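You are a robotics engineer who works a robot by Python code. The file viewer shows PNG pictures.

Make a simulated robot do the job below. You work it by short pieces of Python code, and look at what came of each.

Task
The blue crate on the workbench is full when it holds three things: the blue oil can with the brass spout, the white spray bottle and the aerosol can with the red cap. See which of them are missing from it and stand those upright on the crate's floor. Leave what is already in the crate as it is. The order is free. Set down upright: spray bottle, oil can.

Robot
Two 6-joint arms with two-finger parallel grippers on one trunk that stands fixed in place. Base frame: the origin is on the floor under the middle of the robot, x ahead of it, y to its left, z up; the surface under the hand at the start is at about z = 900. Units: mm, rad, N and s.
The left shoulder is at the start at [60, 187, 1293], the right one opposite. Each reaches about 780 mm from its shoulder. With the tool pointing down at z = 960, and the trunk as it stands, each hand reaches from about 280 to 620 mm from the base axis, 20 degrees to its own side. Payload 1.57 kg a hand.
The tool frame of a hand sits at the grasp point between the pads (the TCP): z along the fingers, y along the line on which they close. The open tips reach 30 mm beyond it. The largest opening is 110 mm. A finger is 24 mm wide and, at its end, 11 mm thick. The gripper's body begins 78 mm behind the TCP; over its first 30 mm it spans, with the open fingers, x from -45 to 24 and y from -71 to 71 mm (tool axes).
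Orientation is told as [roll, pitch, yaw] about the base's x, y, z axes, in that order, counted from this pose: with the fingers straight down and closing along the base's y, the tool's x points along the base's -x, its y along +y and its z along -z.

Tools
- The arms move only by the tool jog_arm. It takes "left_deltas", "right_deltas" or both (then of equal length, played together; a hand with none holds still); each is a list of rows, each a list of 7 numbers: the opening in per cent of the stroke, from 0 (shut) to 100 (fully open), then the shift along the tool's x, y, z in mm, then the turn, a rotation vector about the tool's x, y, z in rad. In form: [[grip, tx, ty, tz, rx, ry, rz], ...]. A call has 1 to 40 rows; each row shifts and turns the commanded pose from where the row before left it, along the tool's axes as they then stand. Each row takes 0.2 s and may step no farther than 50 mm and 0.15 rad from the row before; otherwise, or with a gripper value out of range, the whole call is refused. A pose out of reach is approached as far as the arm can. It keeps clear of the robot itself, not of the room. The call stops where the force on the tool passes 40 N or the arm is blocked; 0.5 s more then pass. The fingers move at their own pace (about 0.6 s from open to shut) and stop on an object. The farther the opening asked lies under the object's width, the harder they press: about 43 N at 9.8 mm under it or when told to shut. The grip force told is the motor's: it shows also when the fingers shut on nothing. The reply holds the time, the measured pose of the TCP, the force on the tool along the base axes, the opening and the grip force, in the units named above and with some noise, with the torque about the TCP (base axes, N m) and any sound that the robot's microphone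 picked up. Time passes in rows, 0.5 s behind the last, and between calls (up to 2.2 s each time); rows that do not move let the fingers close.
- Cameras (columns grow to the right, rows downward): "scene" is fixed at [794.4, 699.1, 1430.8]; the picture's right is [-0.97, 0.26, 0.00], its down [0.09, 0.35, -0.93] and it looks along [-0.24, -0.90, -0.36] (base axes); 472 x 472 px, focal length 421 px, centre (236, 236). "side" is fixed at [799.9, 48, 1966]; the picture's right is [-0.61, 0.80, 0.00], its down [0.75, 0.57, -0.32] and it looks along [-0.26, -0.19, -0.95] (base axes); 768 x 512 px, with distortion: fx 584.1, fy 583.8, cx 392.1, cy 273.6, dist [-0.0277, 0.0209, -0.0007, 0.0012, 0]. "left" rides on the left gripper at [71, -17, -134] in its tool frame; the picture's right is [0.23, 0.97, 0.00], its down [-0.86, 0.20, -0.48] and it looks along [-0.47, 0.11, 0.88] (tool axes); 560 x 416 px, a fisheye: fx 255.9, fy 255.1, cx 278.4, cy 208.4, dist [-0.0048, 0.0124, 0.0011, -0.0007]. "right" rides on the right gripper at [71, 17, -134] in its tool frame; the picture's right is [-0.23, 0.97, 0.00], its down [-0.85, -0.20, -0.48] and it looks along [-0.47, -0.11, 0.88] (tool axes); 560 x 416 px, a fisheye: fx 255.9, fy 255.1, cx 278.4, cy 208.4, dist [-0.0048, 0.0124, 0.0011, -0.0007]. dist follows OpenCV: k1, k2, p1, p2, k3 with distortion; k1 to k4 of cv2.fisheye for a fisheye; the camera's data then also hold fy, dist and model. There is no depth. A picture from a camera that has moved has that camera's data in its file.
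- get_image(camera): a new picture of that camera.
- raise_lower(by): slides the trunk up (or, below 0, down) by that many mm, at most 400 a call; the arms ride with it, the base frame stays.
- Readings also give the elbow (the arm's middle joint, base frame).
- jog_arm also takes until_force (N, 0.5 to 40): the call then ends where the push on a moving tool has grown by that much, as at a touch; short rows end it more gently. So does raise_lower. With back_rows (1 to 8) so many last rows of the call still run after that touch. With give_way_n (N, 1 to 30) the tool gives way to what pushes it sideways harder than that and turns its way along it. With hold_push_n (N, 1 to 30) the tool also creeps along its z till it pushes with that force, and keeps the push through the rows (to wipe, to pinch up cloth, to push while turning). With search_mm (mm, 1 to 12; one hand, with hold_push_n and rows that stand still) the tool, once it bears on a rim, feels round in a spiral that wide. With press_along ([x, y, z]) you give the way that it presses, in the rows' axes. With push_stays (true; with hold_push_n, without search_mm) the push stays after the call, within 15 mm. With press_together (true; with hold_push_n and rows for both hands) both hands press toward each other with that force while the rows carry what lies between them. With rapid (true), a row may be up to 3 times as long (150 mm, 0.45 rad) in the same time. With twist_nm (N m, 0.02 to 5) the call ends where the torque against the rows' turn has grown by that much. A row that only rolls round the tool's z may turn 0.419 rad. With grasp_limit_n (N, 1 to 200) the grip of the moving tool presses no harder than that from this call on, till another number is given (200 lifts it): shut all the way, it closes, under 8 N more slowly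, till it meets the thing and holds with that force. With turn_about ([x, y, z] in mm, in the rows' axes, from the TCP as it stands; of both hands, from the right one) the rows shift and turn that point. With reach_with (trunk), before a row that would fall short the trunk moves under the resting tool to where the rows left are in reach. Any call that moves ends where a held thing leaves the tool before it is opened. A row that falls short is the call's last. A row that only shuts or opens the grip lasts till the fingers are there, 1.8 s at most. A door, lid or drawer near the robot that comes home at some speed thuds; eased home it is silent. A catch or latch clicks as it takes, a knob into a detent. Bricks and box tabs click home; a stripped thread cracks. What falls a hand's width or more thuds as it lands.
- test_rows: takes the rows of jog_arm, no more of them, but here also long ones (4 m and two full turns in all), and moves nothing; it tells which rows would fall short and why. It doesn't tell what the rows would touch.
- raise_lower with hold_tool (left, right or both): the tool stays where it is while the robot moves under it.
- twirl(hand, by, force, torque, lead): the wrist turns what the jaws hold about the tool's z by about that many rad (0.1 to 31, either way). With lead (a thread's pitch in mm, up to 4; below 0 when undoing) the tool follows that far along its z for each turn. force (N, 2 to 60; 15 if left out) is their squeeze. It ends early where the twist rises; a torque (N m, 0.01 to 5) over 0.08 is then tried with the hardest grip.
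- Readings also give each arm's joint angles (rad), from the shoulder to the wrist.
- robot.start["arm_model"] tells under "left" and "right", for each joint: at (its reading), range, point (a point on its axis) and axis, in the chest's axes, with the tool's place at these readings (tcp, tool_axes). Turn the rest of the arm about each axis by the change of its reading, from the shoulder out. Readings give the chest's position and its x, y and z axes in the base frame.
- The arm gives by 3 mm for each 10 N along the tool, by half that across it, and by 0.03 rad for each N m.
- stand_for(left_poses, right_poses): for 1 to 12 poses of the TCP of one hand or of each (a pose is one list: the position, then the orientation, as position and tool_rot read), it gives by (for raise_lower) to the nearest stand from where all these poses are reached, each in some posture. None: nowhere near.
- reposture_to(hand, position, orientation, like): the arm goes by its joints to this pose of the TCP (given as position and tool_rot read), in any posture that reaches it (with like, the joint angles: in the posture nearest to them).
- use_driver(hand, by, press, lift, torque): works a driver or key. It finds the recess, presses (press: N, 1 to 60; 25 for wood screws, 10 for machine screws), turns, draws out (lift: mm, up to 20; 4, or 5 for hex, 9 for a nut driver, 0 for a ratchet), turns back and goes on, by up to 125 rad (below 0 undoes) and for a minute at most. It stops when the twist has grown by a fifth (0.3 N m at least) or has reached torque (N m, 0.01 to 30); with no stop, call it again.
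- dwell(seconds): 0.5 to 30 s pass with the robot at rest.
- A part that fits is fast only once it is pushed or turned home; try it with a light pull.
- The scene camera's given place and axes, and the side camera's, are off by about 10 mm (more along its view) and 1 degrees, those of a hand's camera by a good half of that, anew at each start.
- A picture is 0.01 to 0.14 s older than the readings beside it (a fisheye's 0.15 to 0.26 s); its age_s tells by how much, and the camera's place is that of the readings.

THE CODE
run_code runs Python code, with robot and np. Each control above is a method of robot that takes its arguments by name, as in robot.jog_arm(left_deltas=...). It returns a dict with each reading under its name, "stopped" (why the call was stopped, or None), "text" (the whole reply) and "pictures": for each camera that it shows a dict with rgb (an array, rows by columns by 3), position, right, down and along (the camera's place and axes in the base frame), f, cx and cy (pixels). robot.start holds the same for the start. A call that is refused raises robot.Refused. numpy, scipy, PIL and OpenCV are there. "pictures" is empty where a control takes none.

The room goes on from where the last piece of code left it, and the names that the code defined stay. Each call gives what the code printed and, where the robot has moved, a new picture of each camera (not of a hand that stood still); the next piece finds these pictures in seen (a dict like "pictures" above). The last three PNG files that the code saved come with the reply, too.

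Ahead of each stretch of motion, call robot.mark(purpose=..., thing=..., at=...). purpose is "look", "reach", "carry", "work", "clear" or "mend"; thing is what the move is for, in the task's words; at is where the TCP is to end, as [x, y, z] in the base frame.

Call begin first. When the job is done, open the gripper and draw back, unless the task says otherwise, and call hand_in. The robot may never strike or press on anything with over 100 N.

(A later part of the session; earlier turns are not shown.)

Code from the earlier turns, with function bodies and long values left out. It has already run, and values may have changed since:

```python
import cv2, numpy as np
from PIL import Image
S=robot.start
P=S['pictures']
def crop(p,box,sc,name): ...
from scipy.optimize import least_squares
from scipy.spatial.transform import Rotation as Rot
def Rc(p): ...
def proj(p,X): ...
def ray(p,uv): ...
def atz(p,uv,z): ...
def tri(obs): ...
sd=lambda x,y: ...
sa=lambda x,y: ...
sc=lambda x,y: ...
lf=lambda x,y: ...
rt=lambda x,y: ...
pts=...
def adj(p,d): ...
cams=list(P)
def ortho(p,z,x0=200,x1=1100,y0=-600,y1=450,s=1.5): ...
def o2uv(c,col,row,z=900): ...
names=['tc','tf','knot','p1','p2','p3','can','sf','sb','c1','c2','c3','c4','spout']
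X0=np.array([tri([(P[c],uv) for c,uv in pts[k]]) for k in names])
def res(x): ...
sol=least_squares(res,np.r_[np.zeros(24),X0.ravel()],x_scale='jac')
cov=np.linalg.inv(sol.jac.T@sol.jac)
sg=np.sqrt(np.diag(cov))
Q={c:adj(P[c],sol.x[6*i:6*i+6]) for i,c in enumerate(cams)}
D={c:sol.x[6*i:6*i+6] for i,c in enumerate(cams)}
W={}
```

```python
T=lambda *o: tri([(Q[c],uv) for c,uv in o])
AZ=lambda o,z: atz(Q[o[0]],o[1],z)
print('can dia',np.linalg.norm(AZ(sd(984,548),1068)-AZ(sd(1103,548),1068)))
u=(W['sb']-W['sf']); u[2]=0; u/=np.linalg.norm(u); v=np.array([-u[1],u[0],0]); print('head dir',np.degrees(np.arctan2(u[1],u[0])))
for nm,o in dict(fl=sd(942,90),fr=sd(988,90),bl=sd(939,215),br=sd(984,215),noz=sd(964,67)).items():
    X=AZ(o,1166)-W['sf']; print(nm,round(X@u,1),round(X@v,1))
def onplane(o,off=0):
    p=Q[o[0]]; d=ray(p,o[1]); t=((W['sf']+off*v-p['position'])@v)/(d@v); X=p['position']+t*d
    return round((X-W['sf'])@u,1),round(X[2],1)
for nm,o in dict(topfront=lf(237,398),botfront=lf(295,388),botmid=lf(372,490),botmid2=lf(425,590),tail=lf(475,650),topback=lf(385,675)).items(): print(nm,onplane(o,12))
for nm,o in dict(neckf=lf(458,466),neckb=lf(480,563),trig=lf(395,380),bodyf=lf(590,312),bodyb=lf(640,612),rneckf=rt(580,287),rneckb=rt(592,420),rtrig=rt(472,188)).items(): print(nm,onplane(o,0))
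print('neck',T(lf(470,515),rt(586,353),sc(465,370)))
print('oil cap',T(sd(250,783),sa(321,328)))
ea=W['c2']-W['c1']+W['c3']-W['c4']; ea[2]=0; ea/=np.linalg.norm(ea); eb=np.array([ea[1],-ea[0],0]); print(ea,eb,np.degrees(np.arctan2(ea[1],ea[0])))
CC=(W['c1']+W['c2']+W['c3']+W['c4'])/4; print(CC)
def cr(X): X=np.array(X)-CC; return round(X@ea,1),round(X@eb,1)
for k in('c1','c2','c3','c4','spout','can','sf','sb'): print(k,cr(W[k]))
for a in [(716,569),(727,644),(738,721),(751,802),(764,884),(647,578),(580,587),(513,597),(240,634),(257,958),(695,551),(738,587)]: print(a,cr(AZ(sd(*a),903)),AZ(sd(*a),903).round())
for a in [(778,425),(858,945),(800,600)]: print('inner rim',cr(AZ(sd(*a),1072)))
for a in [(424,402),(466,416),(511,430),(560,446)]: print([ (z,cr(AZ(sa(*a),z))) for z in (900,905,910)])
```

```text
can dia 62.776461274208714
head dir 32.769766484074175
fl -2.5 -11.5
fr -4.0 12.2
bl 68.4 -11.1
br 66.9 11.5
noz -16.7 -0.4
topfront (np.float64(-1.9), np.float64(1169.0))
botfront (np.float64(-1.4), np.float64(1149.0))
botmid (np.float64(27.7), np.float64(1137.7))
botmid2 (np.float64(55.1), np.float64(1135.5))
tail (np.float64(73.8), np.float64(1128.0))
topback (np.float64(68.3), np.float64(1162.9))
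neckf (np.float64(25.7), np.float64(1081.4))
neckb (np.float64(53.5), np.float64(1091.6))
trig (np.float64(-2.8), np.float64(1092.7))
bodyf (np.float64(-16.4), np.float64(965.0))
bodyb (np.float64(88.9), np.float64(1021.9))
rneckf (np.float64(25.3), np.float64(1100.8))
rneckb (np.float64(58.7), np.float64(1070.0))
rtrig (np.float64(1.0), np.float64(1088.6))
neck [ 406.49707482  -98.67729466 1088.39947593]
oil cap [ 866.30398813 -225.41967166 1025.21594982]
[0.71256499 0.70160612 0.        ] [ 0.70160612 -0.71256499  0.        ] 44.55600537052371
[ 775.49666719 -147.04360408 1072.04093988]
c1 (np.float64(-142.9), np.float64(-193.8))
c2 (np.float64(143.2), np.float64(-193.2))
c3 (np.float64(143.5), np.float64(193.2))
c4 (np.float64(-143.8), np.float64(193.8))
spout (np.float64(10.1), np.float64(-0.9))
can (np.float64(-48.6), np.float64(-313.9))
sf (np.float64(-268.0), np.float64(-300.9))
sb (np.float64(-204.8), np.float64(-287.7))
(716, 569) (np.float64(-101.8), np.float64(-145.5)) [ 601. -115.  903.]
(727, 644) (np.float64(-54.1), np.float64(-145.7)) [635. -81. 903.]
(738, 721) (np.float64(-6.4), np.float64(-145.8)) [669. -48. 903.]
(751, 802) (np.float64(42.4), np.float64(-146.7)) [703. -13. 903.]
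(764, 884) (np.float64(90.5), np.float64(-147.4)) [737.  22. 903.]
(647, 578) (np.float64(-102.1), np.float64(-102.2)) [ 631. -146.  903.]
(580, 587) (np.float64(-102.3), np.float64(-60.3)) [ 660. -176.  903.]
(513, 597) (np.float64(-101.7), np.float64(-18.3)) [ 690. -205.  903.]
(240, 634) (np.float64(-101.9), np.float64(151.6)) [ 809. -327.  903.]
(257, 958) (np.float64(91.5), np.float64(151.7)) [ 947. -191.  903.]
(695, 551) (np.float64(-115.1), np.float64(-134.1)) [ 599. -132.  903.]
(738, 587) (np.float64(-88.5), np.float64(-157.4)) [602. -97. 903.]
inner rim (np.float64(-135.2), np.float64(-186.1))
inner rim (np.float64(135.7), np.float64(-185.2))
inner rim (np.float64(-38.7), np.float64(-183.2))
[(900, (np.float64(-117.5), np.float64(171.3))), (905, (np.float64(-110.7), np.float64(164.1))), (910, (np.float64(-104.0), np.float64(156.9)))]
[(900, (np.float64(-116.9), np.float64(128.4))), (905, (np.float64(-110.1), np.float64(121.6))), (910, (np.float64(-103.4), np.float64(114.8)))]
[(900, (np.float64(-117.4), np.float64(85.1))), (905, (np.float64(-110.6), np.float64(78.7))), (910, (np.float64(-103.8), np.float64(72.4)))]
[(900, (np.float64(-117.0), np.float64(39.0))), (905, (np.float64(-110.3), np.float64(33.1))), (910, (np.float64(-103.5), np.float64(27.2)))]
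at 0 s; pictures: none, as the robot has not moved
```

```python
from scipy.interpolate import PchipInterpolator
R0=np.diag([-1.,1,-1]); rad=np.radians
def RM(rpy): return Rot.from_euler('xyz',rpy).as_matrix()@R0
def crw(a,b,z): X=CC+a*ea+b*eb; X[2]=z; return X
def rows_from(poses,grips):
    out=[]
    for (p0,r0),(p1,r1),g in zip(poses[:-1],poses[1:],grips):
        A=RM(r0);B=RM(r1)
        out.append([float(g)]+(A.T@(np.array(p1)-p0)).tolist()+Rot.from_matrix(A.T@B).as_rotvec().tolist())
    return out
def path(wps,step=38,rstep=0.11,blend=40):
    V=[np.r_[p,r] for p,r in wps]
    L=lambda a,b:max(np.linalg.norm((b-a)[:3]),np.linalg.norm((b-a)[3:])*step/rstep,1e-6)
    d=[V[0]]
    for i in range(1,len(V)-1):
        a=V[i]+(V[i-1]-V[i])*min(.5,blend/L(V[i-1],V[i])); b=V[i]+(V[i+1]-V[i])*min(.5,blend/L(V[i],V[i+1]))
        d+=[(1-t)**2*a+2*t*(1-t)*V[i]+t*t*b for t in np.linspace(0,1,15)]
    d.append(V[-1]); d=np.array(d)
    s=np.r_[0,np.cumsum([L(a,b) for a,b in zip(d[:-1],d[1:])])]
    n=2
    while True:
        w=np.minimum(1,np.minimum(np.arange(1,n+1),np.arange(n,0,-1))/2.5-0.1)
        if w.sum()*step>=s[-1]: break
        n+=1
    t=np.r_[0,np.cumsum(w)]/w.sum()*s[-1]
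    o=np.array([np.interp(t,s,d[:,k]) for k in range(6)]).T
    return [(x[:3],x[3:]) for x in o]
last=S
def cur(h): return (np.array(last[h+'_position'],float),np.array(last[h+'_tool_rot'],float))
canG=(np.array([520.7,42.5,1043.]),np.array([0,-rad(40),-rad(25)]))
canPre=(canG[0]-90*RM(canG[1])[:,2],canG[1])
canPl=(crw(-20,-125,1057),np.array([0,-rad(40),-rad(35)]))
up=lambda P_,dz:(P_[0]+[0,0,dz],P_[1])
seq=[cur('left'),canPre,canG,up(canG,205),up(canPl,191),up(canPl,-12)]
print(robot.test_rows(left_deltas=rows_from(seq,[100]*9))['text'])
botG=(np.array([406.8,-99.,1157.]),np.array([0,-rad(36),rad(32.8)]))
botPre=(botG[0]-80*RM(botG[1])[:,2],botG[1])
botPl=(crw(-62,-38,1171),np.array([0,-rad(36),rad(22)]))
seq=[cur('right'),botPre,botG,up(botG,205),up(botPl,215),up(botPl,-12)]
print(robot.test_rows(right_deltas=rows_from(seq,[100]*9))['text'])
print(canPl,botPl)
def fk(h,q):
    m=S['arm_model'][h]; R=np.eye(3); t=np.zeros(3); pts_=[]
    for i in range(7):
        p=np.array(m['point'][i]); pts_.append(R@p+t)
        Ri=Rot.from_rotvec(np.array(m['axis'][i])*(q[i]-m['at'][i])).as_matrix()
        t=R@(p-Ri@p)+t; R=R@Ri
    c=np.array(S['chest position'])
    return R@np.array(m['tcp'])+t+c, R@np.array(m['tool_axes']).T, np.array(pts_)+c
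def ik(h,pose,q0=None):
    m=S['arm_model'][h]; q0=np.array(m['at'] if q0 is None else q0)
    def f(q):
        p,R,_=fk(h,q); return np.r_[p-pose[0],300*Rot.from_matrix(R.T@RM(pose[1])).as_rotvec(),q[2]]
    s=least_squares(f,q0); return s.x,np.sqrt(2*s.cost)
for h,sq in(('left',[canPre,canG,up(canG,205),up(canPl,191),canPl]),('right',seq[1:])):
    q=None
    for p in sq:
        q,e=ik(h,p,q); j=fk(h,q)[2]; print(h,p[0].round(),q.round(2),round(e,1),'elbow',j[3].round(),'wrist',j[5].round())
```

```text
left hand would fall short: row 1, 2, 3 (row 1: the arm can't take that pose from this posture; short by 42.0 mm and 0.209 rad; another posture of the arm reaches the last pose; with reach_with the robot looks for a place from which the rows are in reach)
right hand would fall short: row 4, 5 (row 4: the arm is stretched; short by 56.0 mm and 0.035 rad; another posture of the arm reaches the last pose; with reach_with the robot looks for a place from which the rows are in reach)
(array([ 673.54460298,  -72.00510327, 1057.        ]), array([ 0.        , -0.6981317 , -0.61086524])) (array([ 704.6566057 , -163.46571384, 1171.        ]), array([ 0.        , -0.62831853,  0.38397244]))
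left [ 468.   67. 1112.] [-0.2   0.5   0.    2.34 -0.38 -0.41  0.17] 0.0 elbow [ 222.  155. 1528.] wrist [ 327.  133. 1298.]
left [ 521.   42. 1043.] [-0.24  0.82  0.    2.06 -0.29 -0.44  0.11] 0.0 elbow [ 285.  132. 1463.] wrist [ 379.  109. 1229.]
left [ 521.   42. 1248.] [-0.24  0.27  0.    1.95  0.49  0.26 -0.62] 0.0 elbow [ 165.  162. 1559.] wrist [ 379.  109. 1434.]
left [ 674.  -72. 1248.] [-0.34  1.03 -0.    0.58  0.23  0.86 -0.36] 0.0 elbow [ 307.  101. 1411.] wrist [ 546.   18. 1434.]
left [ 674.  -72. 1057.] [-0.34  1.27 -0.    0.85  0.48  0.38 -0.66] 0.0 elbow [ 327.   94. 1345.] wrist [ 546.   18. 1243.]
right [ 367. -124. 1222.] [ 0.08 -0.14 -0.    2.54  1.05  0.42 -1.57] 0.0 elbow [  53. -186. 1581.] wrist [ 247. -202. 1418.]
right [ 407.  -99. 1157.] [-0.04  0.2  -0.    2.5   1.94  0.32 -2.39] 0.0 elbow [ 149. -182. 1567.] wrist [ 287. -176. 1354.]
right [ 407.  -99. 1362.] [-0.04 -0.2  -0.    1.99  0.41  0.84 -0.72] 0.0 elbow [  34. -188. 1580.] wrist [ 287. -176. 1559.]
right [ 705. -163. 1386.] [ 0.06  0.95 -0.    0.25  0.26  1.3  -0.42] 37.4 elbow [ 310. -201. 1434.] wrist [ 531. -214. 1557.]
right [ 705. -163. 1159.] [ 0.06  1.05 -0.    0.85  0.4   0.7  -0.68] 0.0 elbow [ 324. -202. 1406.] wrist [ 572. -217. 1356.]
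at 0 s; pictures: scene, side
```

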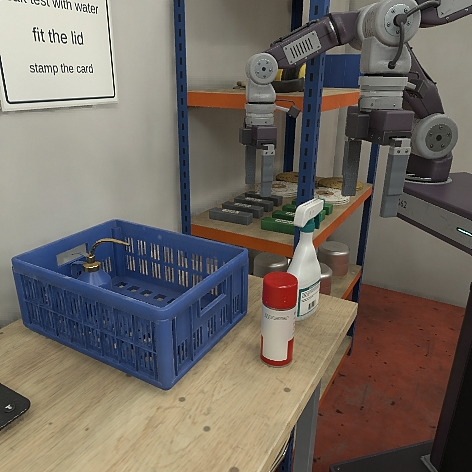

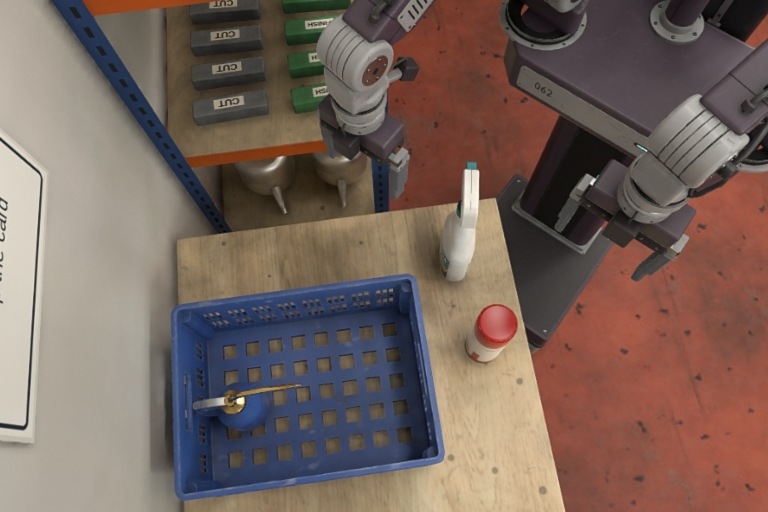

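```python
def vline(obs):
    A=[];b=[]
    for c,uv in obs:
        d=ray(Q[c],uv); n=np.array([-d[1],d[0]]); n/=np.linalg.norm(n); A.append(n); b.append(n@Q[c]['position'][:2])
    return np.linalg.lstsq(np.array(A),np.array(b),rcond=None)[0]
print('post',vline([('scene',(309,150)),lf(200,120),('right',(130,25)),('side',(380,195))]))
SH={'left':np.array([60,188.2]),'right':np.array([60,-186.6])}
def radial(h,p): d=np.array(p[:2])-SH[h]; return np.arctan2(d[1],d[0])
def planar(h,p,th,phi):
    R=Rot.from_euler('z',radial(h,p))*Rot.from_euler('y',-th)*Rot.from_euler('z',phi)
    return (np.array(p,float),R.as_euler('xyz'))
canG=planar('left',[520.7,42.5,1043.],rad(40),0)
canPre=(canG[0]-90*RM(canG[1])[:,2],canG[1])
p0=cur('left')[0]
pp=path([(p0,[0,0,-radial('left',p0)]),(canPre[0],[0,rad(40),0])])
poses1=[cur('left')]+[planar('left',p,r[1],r[2]) for p,r in pp[1:]]
canPl=(crw(-20,-125,1057),np.array([0,-rad(40),-rad(33)]))
poses=poses1+path([canPre,canG])[1:]+path([canG,up(canG,205),up(canPl,191),up(canPl,-10)],step=48)[1:]
print(len(poses1),len(poses))
print(robot.test_rows(left_deltas=rows_from(poses,[100]*40))['text'])
q=None
for p in poses:
    q,e=ik('left',p,q); print(p[0].round(),q.round(2),round(e,1))
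```

```text
post [ 281.10493932 -383.28786376]
10 29
every row is in reach
[ 394.  101. 1254.] [-0.25  0.24 -0.    1.73  0.    1.17  0.25] 0.0
[ 397.   99. 1247.] [-0.26  0.23 -0.    1.76 -0.    1.12  0.24] 0.0
[ 404.   95. 1233.] [-0.26  0.22  0.    1.84  0.    0.98  0.22] 0.0
[ 414.   89. 1213.] [-0.27  0.21  0.    1.96  0.    0.77  0.18] 0.0
[ 424.   84. 1193.] [-0.28  0.22 -0.    2.06  0.    0.56  0.15] 0.0
[ 435.   78. 1173.] [-0.29  0.25 -0.    2.16  0.    0.33  0.11] 0.0
[ 445.   72. 1152.] [-0.29  0.31  0.    2.24  0.    0.1   0.07] 0.0
[ 455.   66. 1132.] [-0.3   0.39  0.    2.31 -0.   -0.15  0.04] 0.0
[ 462.   62. 1118.] [-0.3   0.46  0.    2.34 -0.   -0.33  0.01] 0.0
[ 466.   60. 1112.] [-0.31  0.49  0.    2.36 -0.   -0.4   0.  ] 0.0
[ 471.   58. 1105.] [-0.31  0.53  0.    2.33 -0.   -0.41  0.  ] 0.0
[ 484.   54. 1089.] [-0.31  0.61  0.    2.27 -0.   -0.43  0.  ] 0.0
[ 502.   48. 1066.] [-0.31  0.72 -0.    2.17 -0.   -0.44 -0.  ] 0.0
[ 515.   44. 1050.] [-0.31  0.79 -0.    2.1  -0.   -0.44 -0.  ] 0.0
[ 521.   42. 1043.] [-0.31  0.82  0.    2.07 -0.   -0.44 -0.  ] 0.0
[ 521.   42. 1057.] [-0.31  0.77  0.    2.08 -0.   -0.41  0.  ] 0.0
[ 521.   42. 1090.] [-0.31  0.67 -0.    2.1  -0.   -0.32  0.  ] 0.0
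[ 521.   42. 1137.] [-0.31  0.52  0.    2.09 -0.   -0.17  0.  ] 0.0
[ 521.   42. 1185.] [-0.31  0.4  -0.    2.05 -0.01 -0.01  0.01] 0.0
[ 525.   40. 1231.] [-0.31  0.31  0.    1.97  0.02  0.17 -0.03] 0.0
[ 558.   15. 1248.] [-0.32  0.4  -0.    1.75  0.11  0.3  -0.15] 0.0
[ 596.  -14. 1248.] [-0.33  0.55  0.    1.49  0.17  0.41 -0.24] 0.0
[ 633.  -42. 1248.] [-0.34  0.73 -0.    1.18  0.2   0.56 -0.3 ] 0.0
[ 668.  -68. 1235.] [-0.35  0.96 -0.    0.78  0.21  0.73 -0.33] 0.0
[ 674.  -72. 1189.] [-0.35  1.03  0.    0.81  0.25  0.63 -0.38] 0.0
[ 674.  -72. 1141.] [-0.35  1.09  0.    0.88  0.31  0.5  -0.45] 0.0
[ 674.  -72. 1094.] [-0.35  1.18 -0.    0.89  0.37  0.41 -0.52] 0.0
[ 674.  -72. 1061.] [-0.35  1.25 -0.    0.87  0.42  0.36 -0.57] 0.0
[ 674.  -72. 1047.] [-0.35  1.29 -0.    0.85  0.44  0.35 -0.59] 0.0
at 0 s; pictures: scene, side
```

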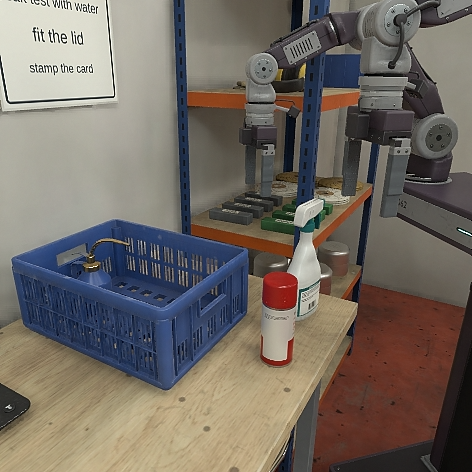

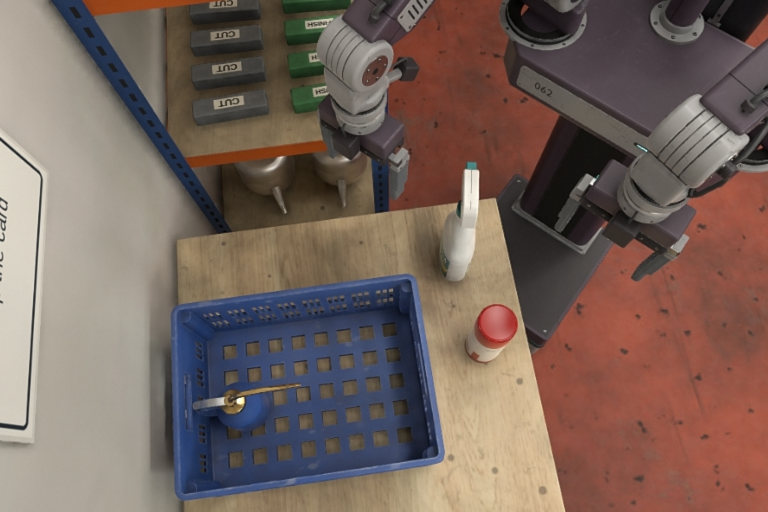

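```python
robot.mark(purpose="reach",thing="aerosol can with the red cap",at=canG[0].round(1).tolist())
last=robot.jog_arm(left_deltas=rows_from(poses1,[100]*40))
print(last['text']); print(canPre)
```

```text
clock: 2.8
left_position: [466.0, 59.4, 1113.1]
left_tool_rot: [0.0, -0.694, -0.307]
left_contact_force: [-0.5, 0.2, 0.5]
left_ft_torque: [-0.01, 0.0, 0.01]
left_gripper_width: 110.1
left_grip_force: 0.1
left_joint angles: [-0.307, 0.483, 0.0, 2.361, 0.005, -0.4, -0.003]
left_elbow: [213.9, 139.9, 1529.7]
right_position: [467.2, -253.2, 1192.2]
right_tool_rot: [0.002, 0.001, 0.0]
right_contact_force: [0.0, -0.2, -0.4]
right_ft_torque: [0.0, -0.02, -0.01]
right_gripper_width: 110.1
right_grip_force: 0.1
right_joint angles: [0.159, 0.532, 0.0, 1.517, 0.0, 1.093, -0.159]
right_elbow: [230.0, -212.9, 1522.6]
left joints allow a turn about the tool's z of: [2.967, -2.967]
trunk travel left (down, up): [-821.0, 169.0]
chest position: [1.7, 0.2, 1292.7]
chest axes: [[1.0, 0.0, -0.0014], [0.0, 1.0, 0.0005], [0.0014, -0.0005, 1.0]]
(array([ 465.54182287,   59.94420753, 1111.94399988]), array([ 0.        , -0.6981317 , -0.30630473]))
at 3 s; pictures: scene, left, side
```

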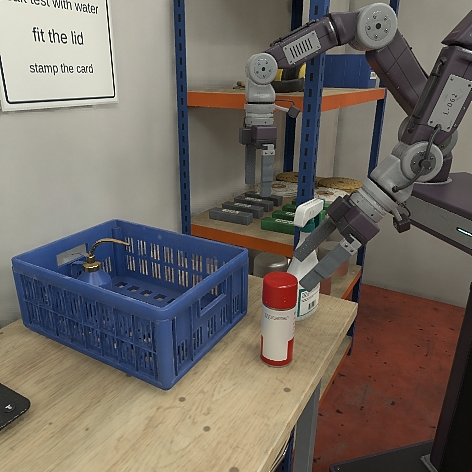

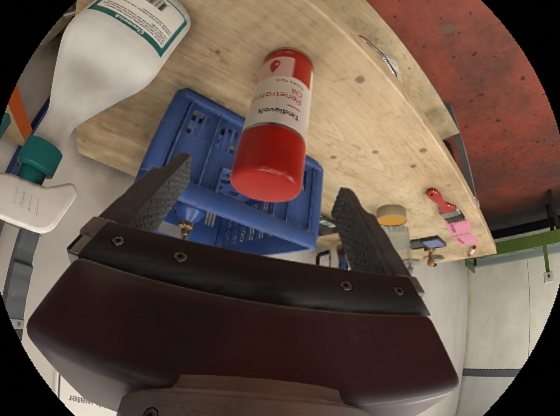

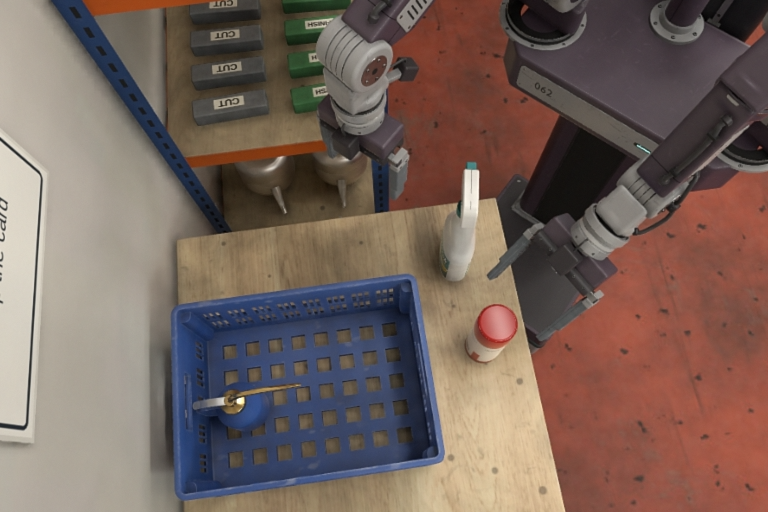

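```python
def fix(c,p):
    if c in('scene','side'): return adj(p,D[c])
    M=Rc(p).T@Rc(P[c]); return adj(p,np.r_[M@D[c][:3],M@D[c][3:]])
def overlay(p,lines,box,sc,name):
    im=np.array(Image.fromarray(p['rgb'].astype(np.uint8)).crop(box).resize((int((box[2]-box[0])*sc),int((box[3]-box[1])*sc)),Image.BICUBIC))
    for L in lines:
        uv=(proj(p,L)+.5-np.array(box[:2]))*sc
        cv2.polylines(im,[uv.round().astype(np.int32)],False,(0,255,0),1,cv2.LINE_AA)
    Image.fromarray(im).save(name)
def circ(c,r,z): t=np.linspace(0,2*np.pi,50); return np.c_[c[0]+r*np.cos(t),c[1]+r*np.sin(t),np.full(50,z)]
def fingers(h):
    p,r=cur(h); R=RM(r); w=last[h+'_gripper_width']/2
    return [p+np.array([[12,s*w,-30],[12,s*w,30],[12,s*(w+11),30],[-12,s*(w+11),30],[-12,s*w,30],[12,s*w,30],[-12,s*w,30],[-12,s*w,-30]])@R.T for s in(1,-1)]
L1=seen['left']
ln=[circ(W['can'],31,z) for z in(900,1022,1068)]+fingers('left')+fingers('right')
overlay(fix('left',seen['left']),ln,(0,0,400,280),3.5,'a.png')
overlay(fix('side',seen['side']),ln,(370,140,630,380),5,'b.png')
overlay(fix('scene',seen['scene']),ln,(230,130,430,380),5,'c.png')
```

```text
at 3 s; pictures: a.png, b.png, c.png
```

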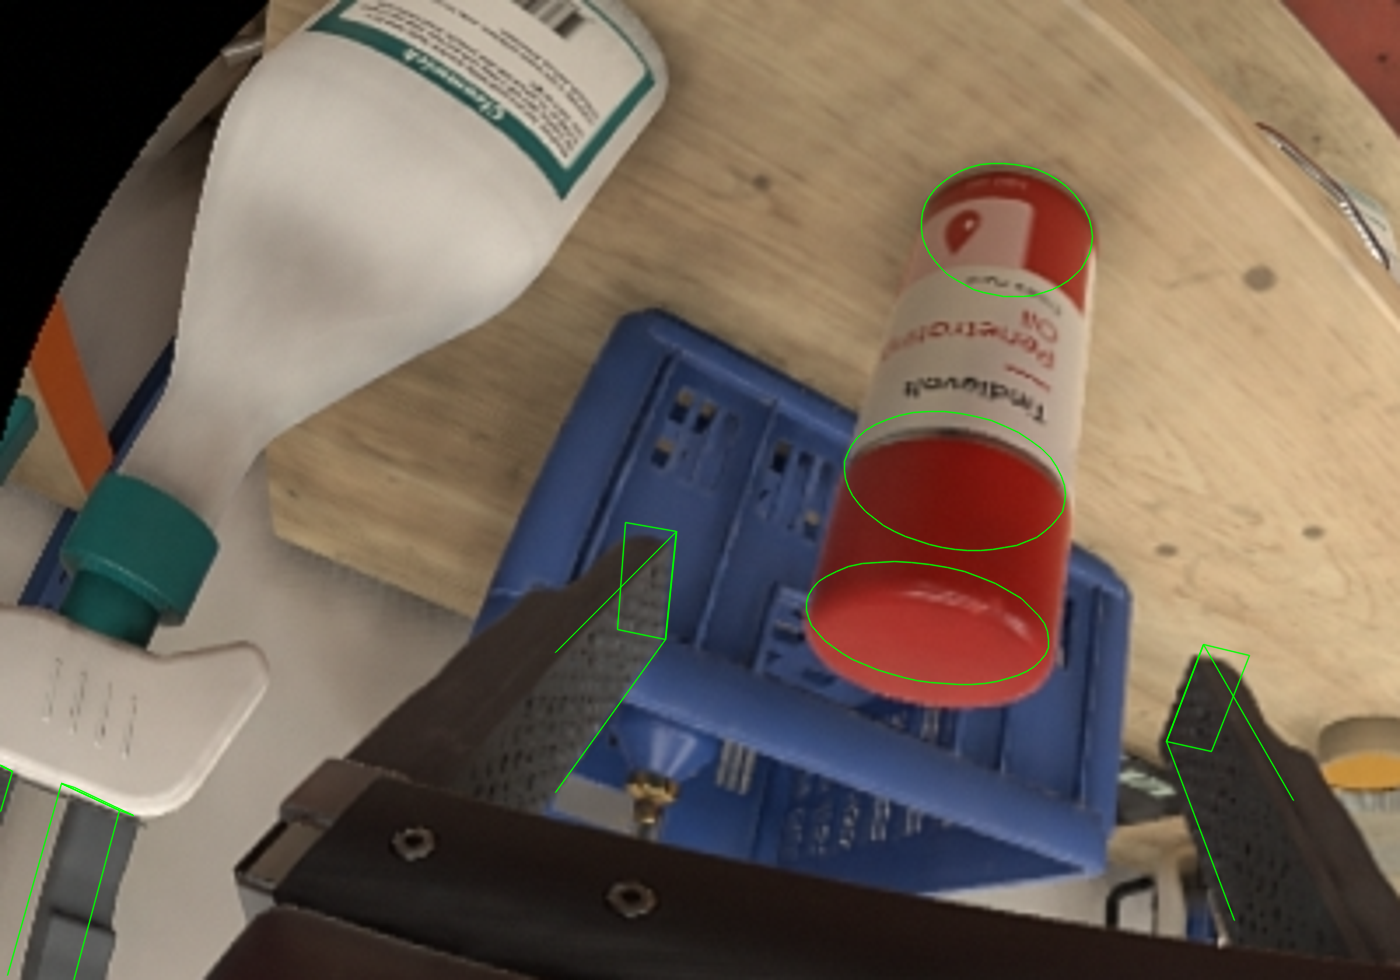

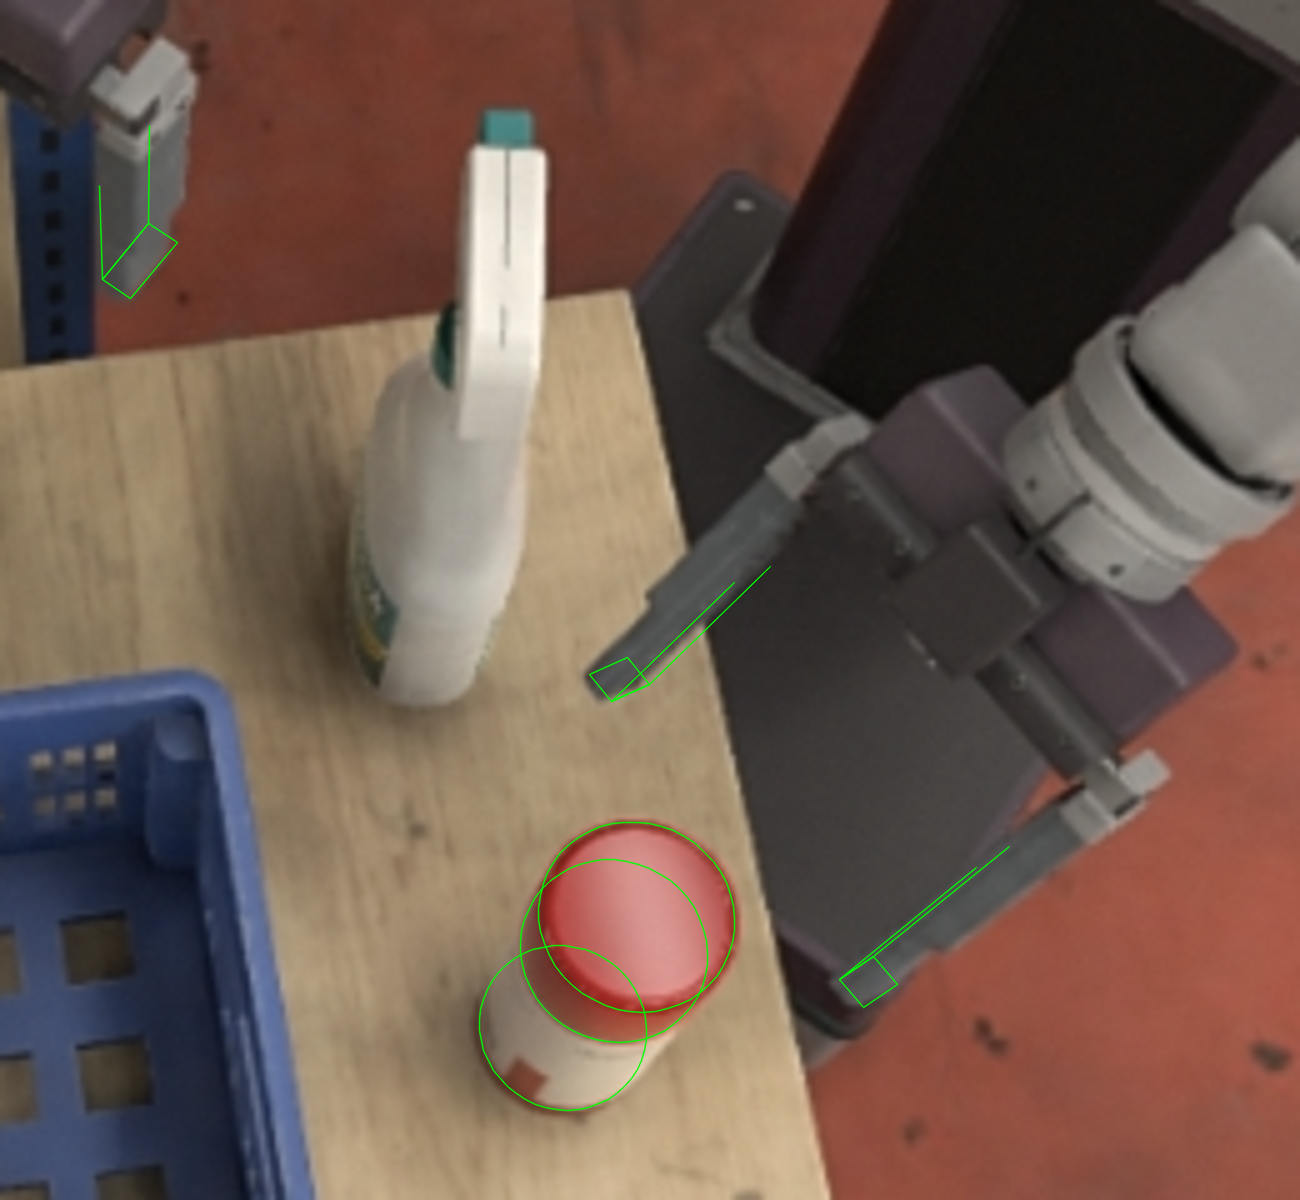

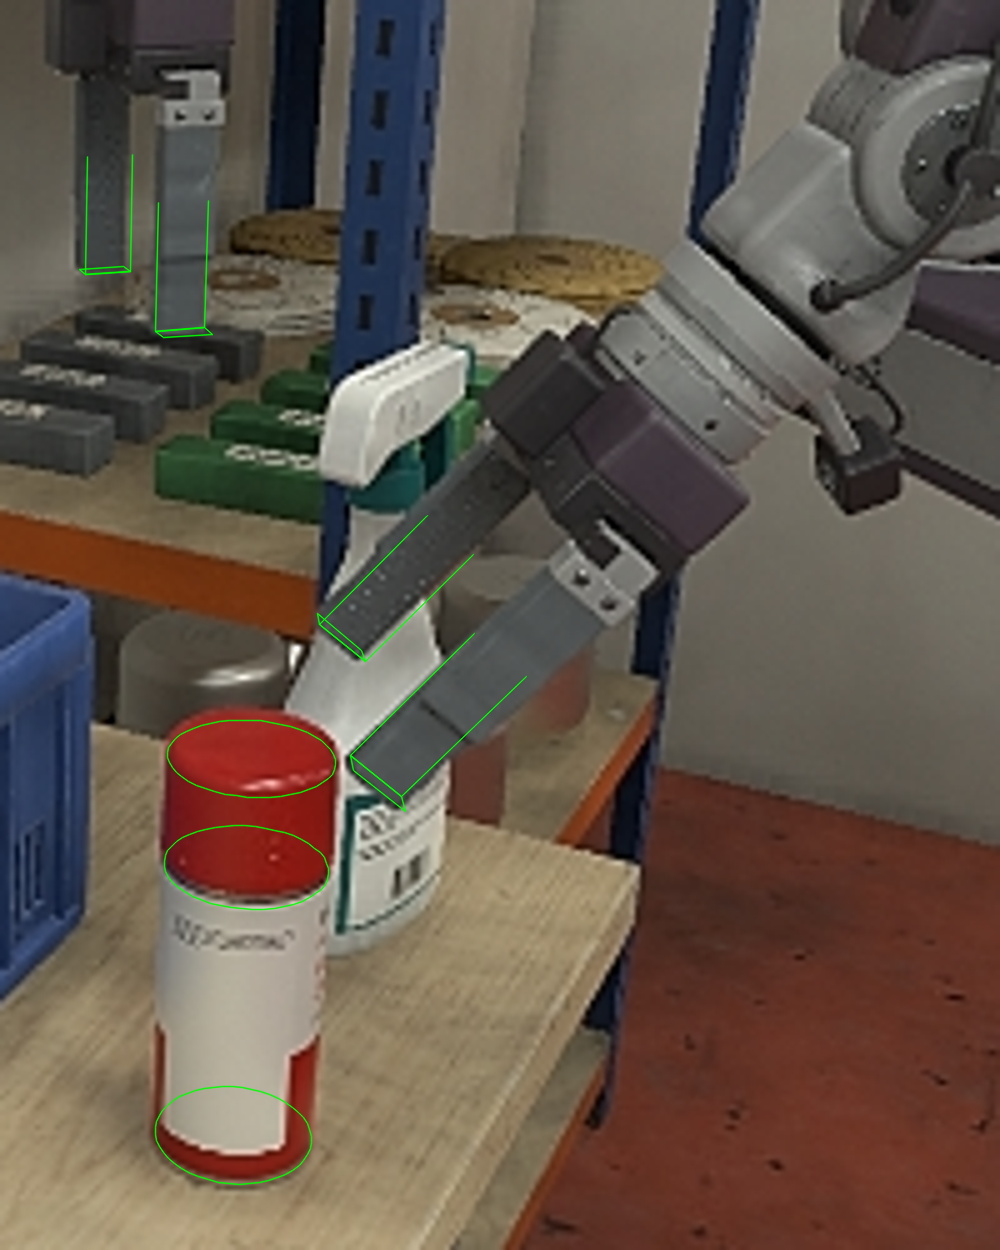

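```python
canG=planar('left',[521.5,43,1041.],rad(40),0)
ps=path([cur('left'),canG],step=30)
n=len(ps)-1
rows=rows_from(ps,np.linspace(100,80,n))+[[80,0,0,0,0,0,0],[0,0,0,0,0,0,0]]
last=robot.jog_arm(left_deltas=rows,grasp_limit_n=38)
print(last['text'])
```

```text
clock: 5.5
left_position: [520.5, 42.9, 1040.9]
left_tool_rot: [0.004, -0.7, -0.306]
left_contact_force: [1.9, 0.7, -1.0]
left_mean force: [0.63, 0.04, 0.29]
left_ft_torque: [-0.04, -0.08, 0.04]
left_gripper_width: 65.3
left_grip_force: 39.0
left_joint angles: [-0.304, 0.82, 0.0, 2.082, 0.003, -0.463, -0.005]
left_elbow: [281.3, 116.8, 1462.9]
right_position: [467.2, -253.2, 1192.3]
right_tool_rot: [0.002, 0.001, 0.0]
right_contact_force: [0.1, 0.2, 0.1]
right_mean force: [-0.34, -0.15, 0.26]
right_ft_torque: [0.0, 0.0, 0.02]
right_gripper_width: 110.1
right_grip_force: 0.1
right_joint angles: [0.159, 0.531, 0.0, 1.52, 0.0, 1.093, -0.159]
right_elbow: [231.6, -216.3, 1524.2]
left joints allow a turn about the tool's z of: [2.967, -2.967]
trunk travel left (down, up): [-821.0, 169.0]
chest position: [2.2, -0.5, 1291.6]
chest axes: [[1.0, 0.0, -0.0018], [0.0, 1.0, 0.0005], [0.0018, -0.0005, 1.0]]
at 6 s; pictures: scene, left, side
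```

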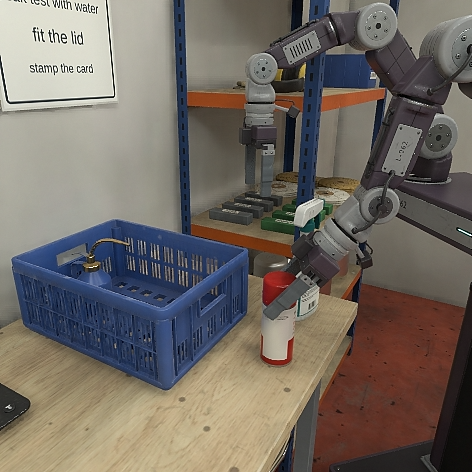

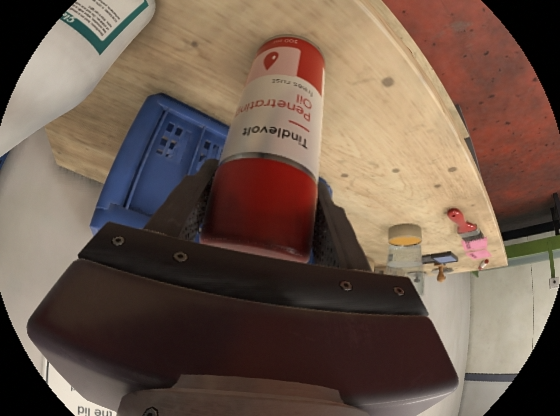

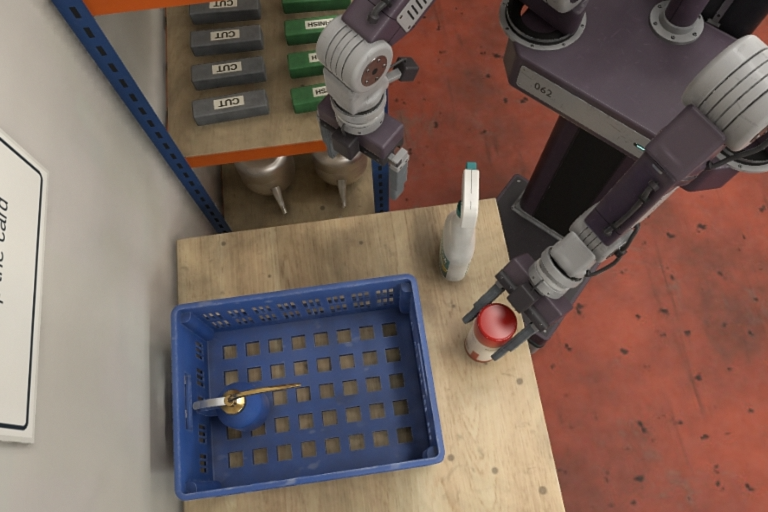

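```python
canPl=(crw(-18,-123,1054),np.array([0,-rad(40),-rad(33)]))
robot.mark(purpose="carry",thing="aerosol can with the red cap",at=canPl[0].round(1).tolist())
c0=cur('left')
ps=path([c0,up(canG,208),up(canPl,195),up(canPl,150)],step=38,blend=60)
rows=rows_from(ps,[0]*40)
t=robot.test_rows(left_deltas=rows)['text']; print(t)
if 'every row' in t:
    last=robot.jog_arm(left_deltas=rows); print(last['text'])
```

```text
every row is in reach
clock: 9.0
left_position: [676.6, -71.7, 1207.0]
left_tool_rot: [0.001, -0.7, -0.575]
left_contact_force: [0.5, 0.4, -3.1]
left_ft_torque: [-0.01, -0.04, 0.03]
left_gripper_width: 65.3
left_grip_force: 38.3
left_joint angles: [-0.344, 1.016, 0.0, 0.771, 0.236, 0.679, -0.363]
left_elbow: [303.0, 101.4, 1414.8]
right_position: [469.3, -253.4, 1191.4]
right_tool_rot: [0.002, 0.001, 0.0]
right_contact_force: [-0.3, 1.2, -0.5]
right_ft_torque: [-0.02, -0.01, 0.01]
right_gripper_width: 110.1
right_grip_force: 0.0
right_joint angles: [0.159, 0.527, 0.0, 1.524, 0.0, 1.091, -0.159]
right_elbow: [230.3, -215.8, 1523.0]
left joints allow a turn about the tool's z of: [2.618, -3.316]
trunk travel left (down, up): [-821.0, 169.0]
chest position: [3.3, -1.6, 1291.6]
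chest axes: [[1.0, 0.0, -0.0025], [0.0, 1.0, 0.0008], [0.0025, -0.0008, 1.0]]
at 9 s; pictures: scene, left, side
```

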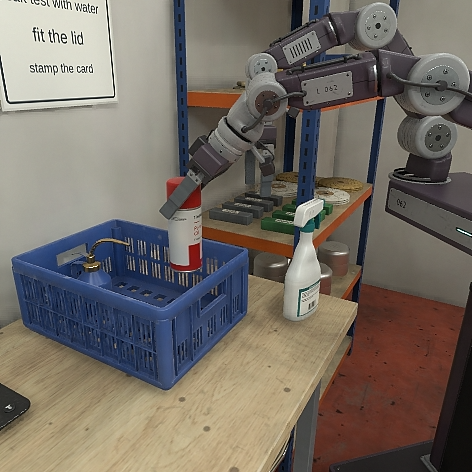

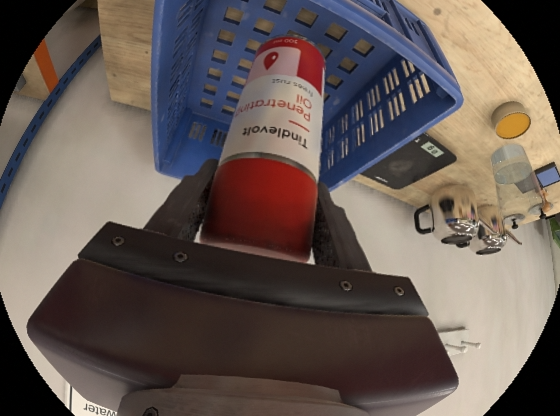

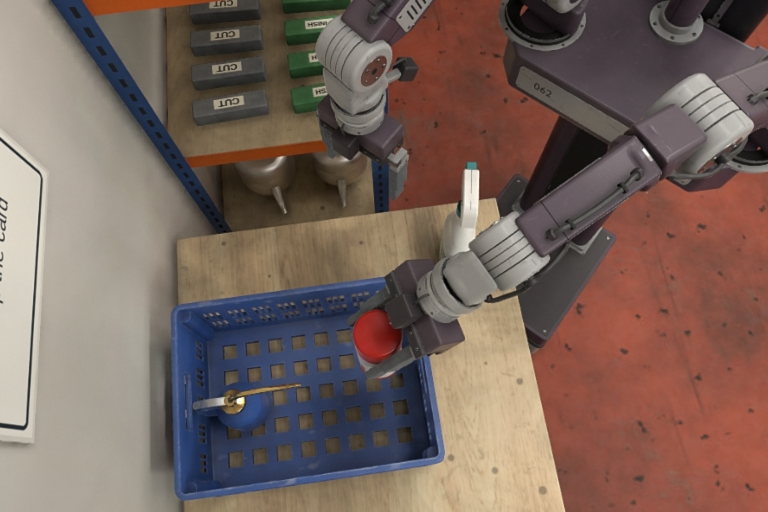

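```python
ps=path([cur('left'),up(canPl,14)],step=34)
last=robot.jog_arm(left_deltas=rows_from(ps,[0]*40)); print(last['stopped'],last['left_position'],last['left_tool_rot'],last['left_contact_force'])
if last['stopped'] is None and last['left_contact_force'][2]<-1:
    c0=cur('left'); ps=[up(c0,-2*i) for i in range(15)]
    last=robot.jog_arm(left_deltas=rows_from(ps,[0]*40),until_force=3); print(last['text'])
```

```text
None [675.6, -71.4, 1066.3] [0.0, -0.698, -0.571] [0.4, -0.4, -3.4]
clock: 13.2
left_position: [675.7, -71.0, 1050.5]
left_tool_rot: [-0.002, -0.698, -0.571]
left_contact_force: [0.2, -0.4, -1.4]
left_ft_torque: [0.0, -0.01, 0.01]
left_gripper_width: 65.3
left_grip_force: 38.8
left_joint angles: [-0.344, 1.26, 0.0, 0.883, 0.454, 0.344, -0.607]
left_elbow: [322.3, 92.1, 1348.7]
right_position: [469.3, -253.3, 1191.3]
right_tool_rot: [0.002, 0.001, 0.0]
right_contact_force: [-0.1, 0.6, 0.0]
right_ft_torque: [0.01, -0.01, -0.02]
right_gripper_width: 110.1
right_grip_force: 0.1
right_joint angles: [0.159, 0.527, 0.0, 1.522, 0.0, 1.091, -0.159]
right_elbow: [229.9, -216.1, 1524.8]
left joints allow a turn about the tool's z of: [2.443, -3.665]
trunk travel left (down, up): [-821.0, 169.0]
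chest position: [3.2, -1.6, 1291.6]
chest axes: [[1.0, 0.0, -0.0024], [0.0, 1.0, 0.0008], [0.0024, -0.0008, 1.0]]
stopped in row 9 (left hand): the force on the tool changed by as much as was asked; the commanded pose now lies on the row's line, as far along as the tool got
at 13 s; pictures: scene, left, side
```

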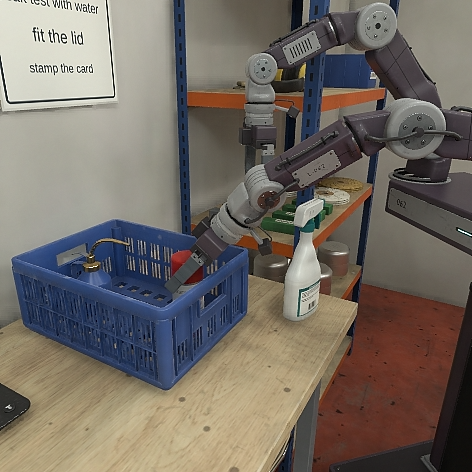

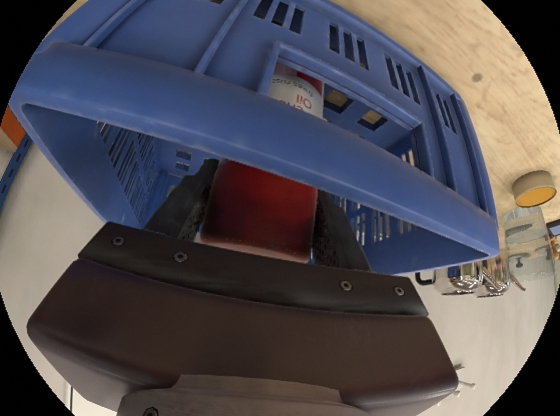

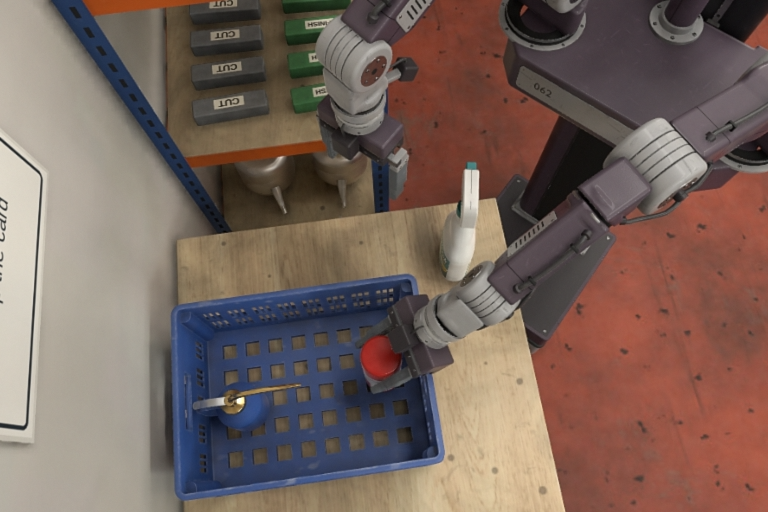

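```python
last=robot.dwell(seconds=0.5); print(last['left_mean force'],last['left_ft_torque'],last['left_position'])
if last['left_mean force'][2]>-2.3:
    c0=cur('left')
    park=(np.array([490,190,1240.]),np.array([0,-rad(20),0]))
    w1=(c0[0]-45*RM(c0[1])[:,2]+[0,0,85],c0[1])
    ps=path([c0,w1,park],step=40,blend=50)
    rows=[[82,0,0,0,0,0,0]]+rows_from(ps,[82]*40)
    t=robot.test_rows(left_deltas=rows)['text']; print(t)
    if 'every row' in t:
        robot.mark(purpose="clear",thing="aerosol can with the red cap",at=park[0].tolist())
        last=robot.jog_arm(left_deltas=rows); print(last['text'])
```

```text
[-0.12, -0.08, -2.2] [0.0, -0.01, -0.03] [675.5, -71.5, 1050.5]
every row is in reach
clock: 17.7
left_position: [492.6, 192.2, 1242.3]
left_tool_rot: [-0.003, -0.347, -0.006]
left_contact_force: [-0.2, -0.6, -0.2]
left_ft_torque: [0.01, -0.01, -0.02]
left_gripper_width: 90.4
left_grip_force: 0.0
left_joint angles: [0.014, 0.276, 0.0, 1.78, 0.012, 0.738, -0.028]
left_elbow: [171.0, 189.7, 1556.6]
right_position: [469.2, -252.7, 1191.2]
right_tool_rot: [0.0, 0.001, 0.0]
right_contact_force: [0.4, 0.3, 0.4]
right_ft_torque: [-0.01, 0.0, 0.02]
right_gripper_width: 110.1
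right_grip_force: 0.1
right_joint angles: [0.159, 0.532, 0.0, 1.518, 0.0, 1.093, -0.159]
right_elbow: [230.8, -215.0, 1521.4]
left joints allow a turn about the tool's z of: [2.967, -2.967]
trunk travel left (down, up): [-821.0, 169.0]
chest position: [1.5, -0.6, 1291.2]
chest axes: [[1.0, 0.0, -0.0014], [0.0, 1.0, 0.0001], [0.0014, -0.0001, 1.0]]
at 18 s; pictures: scene, left, side
```

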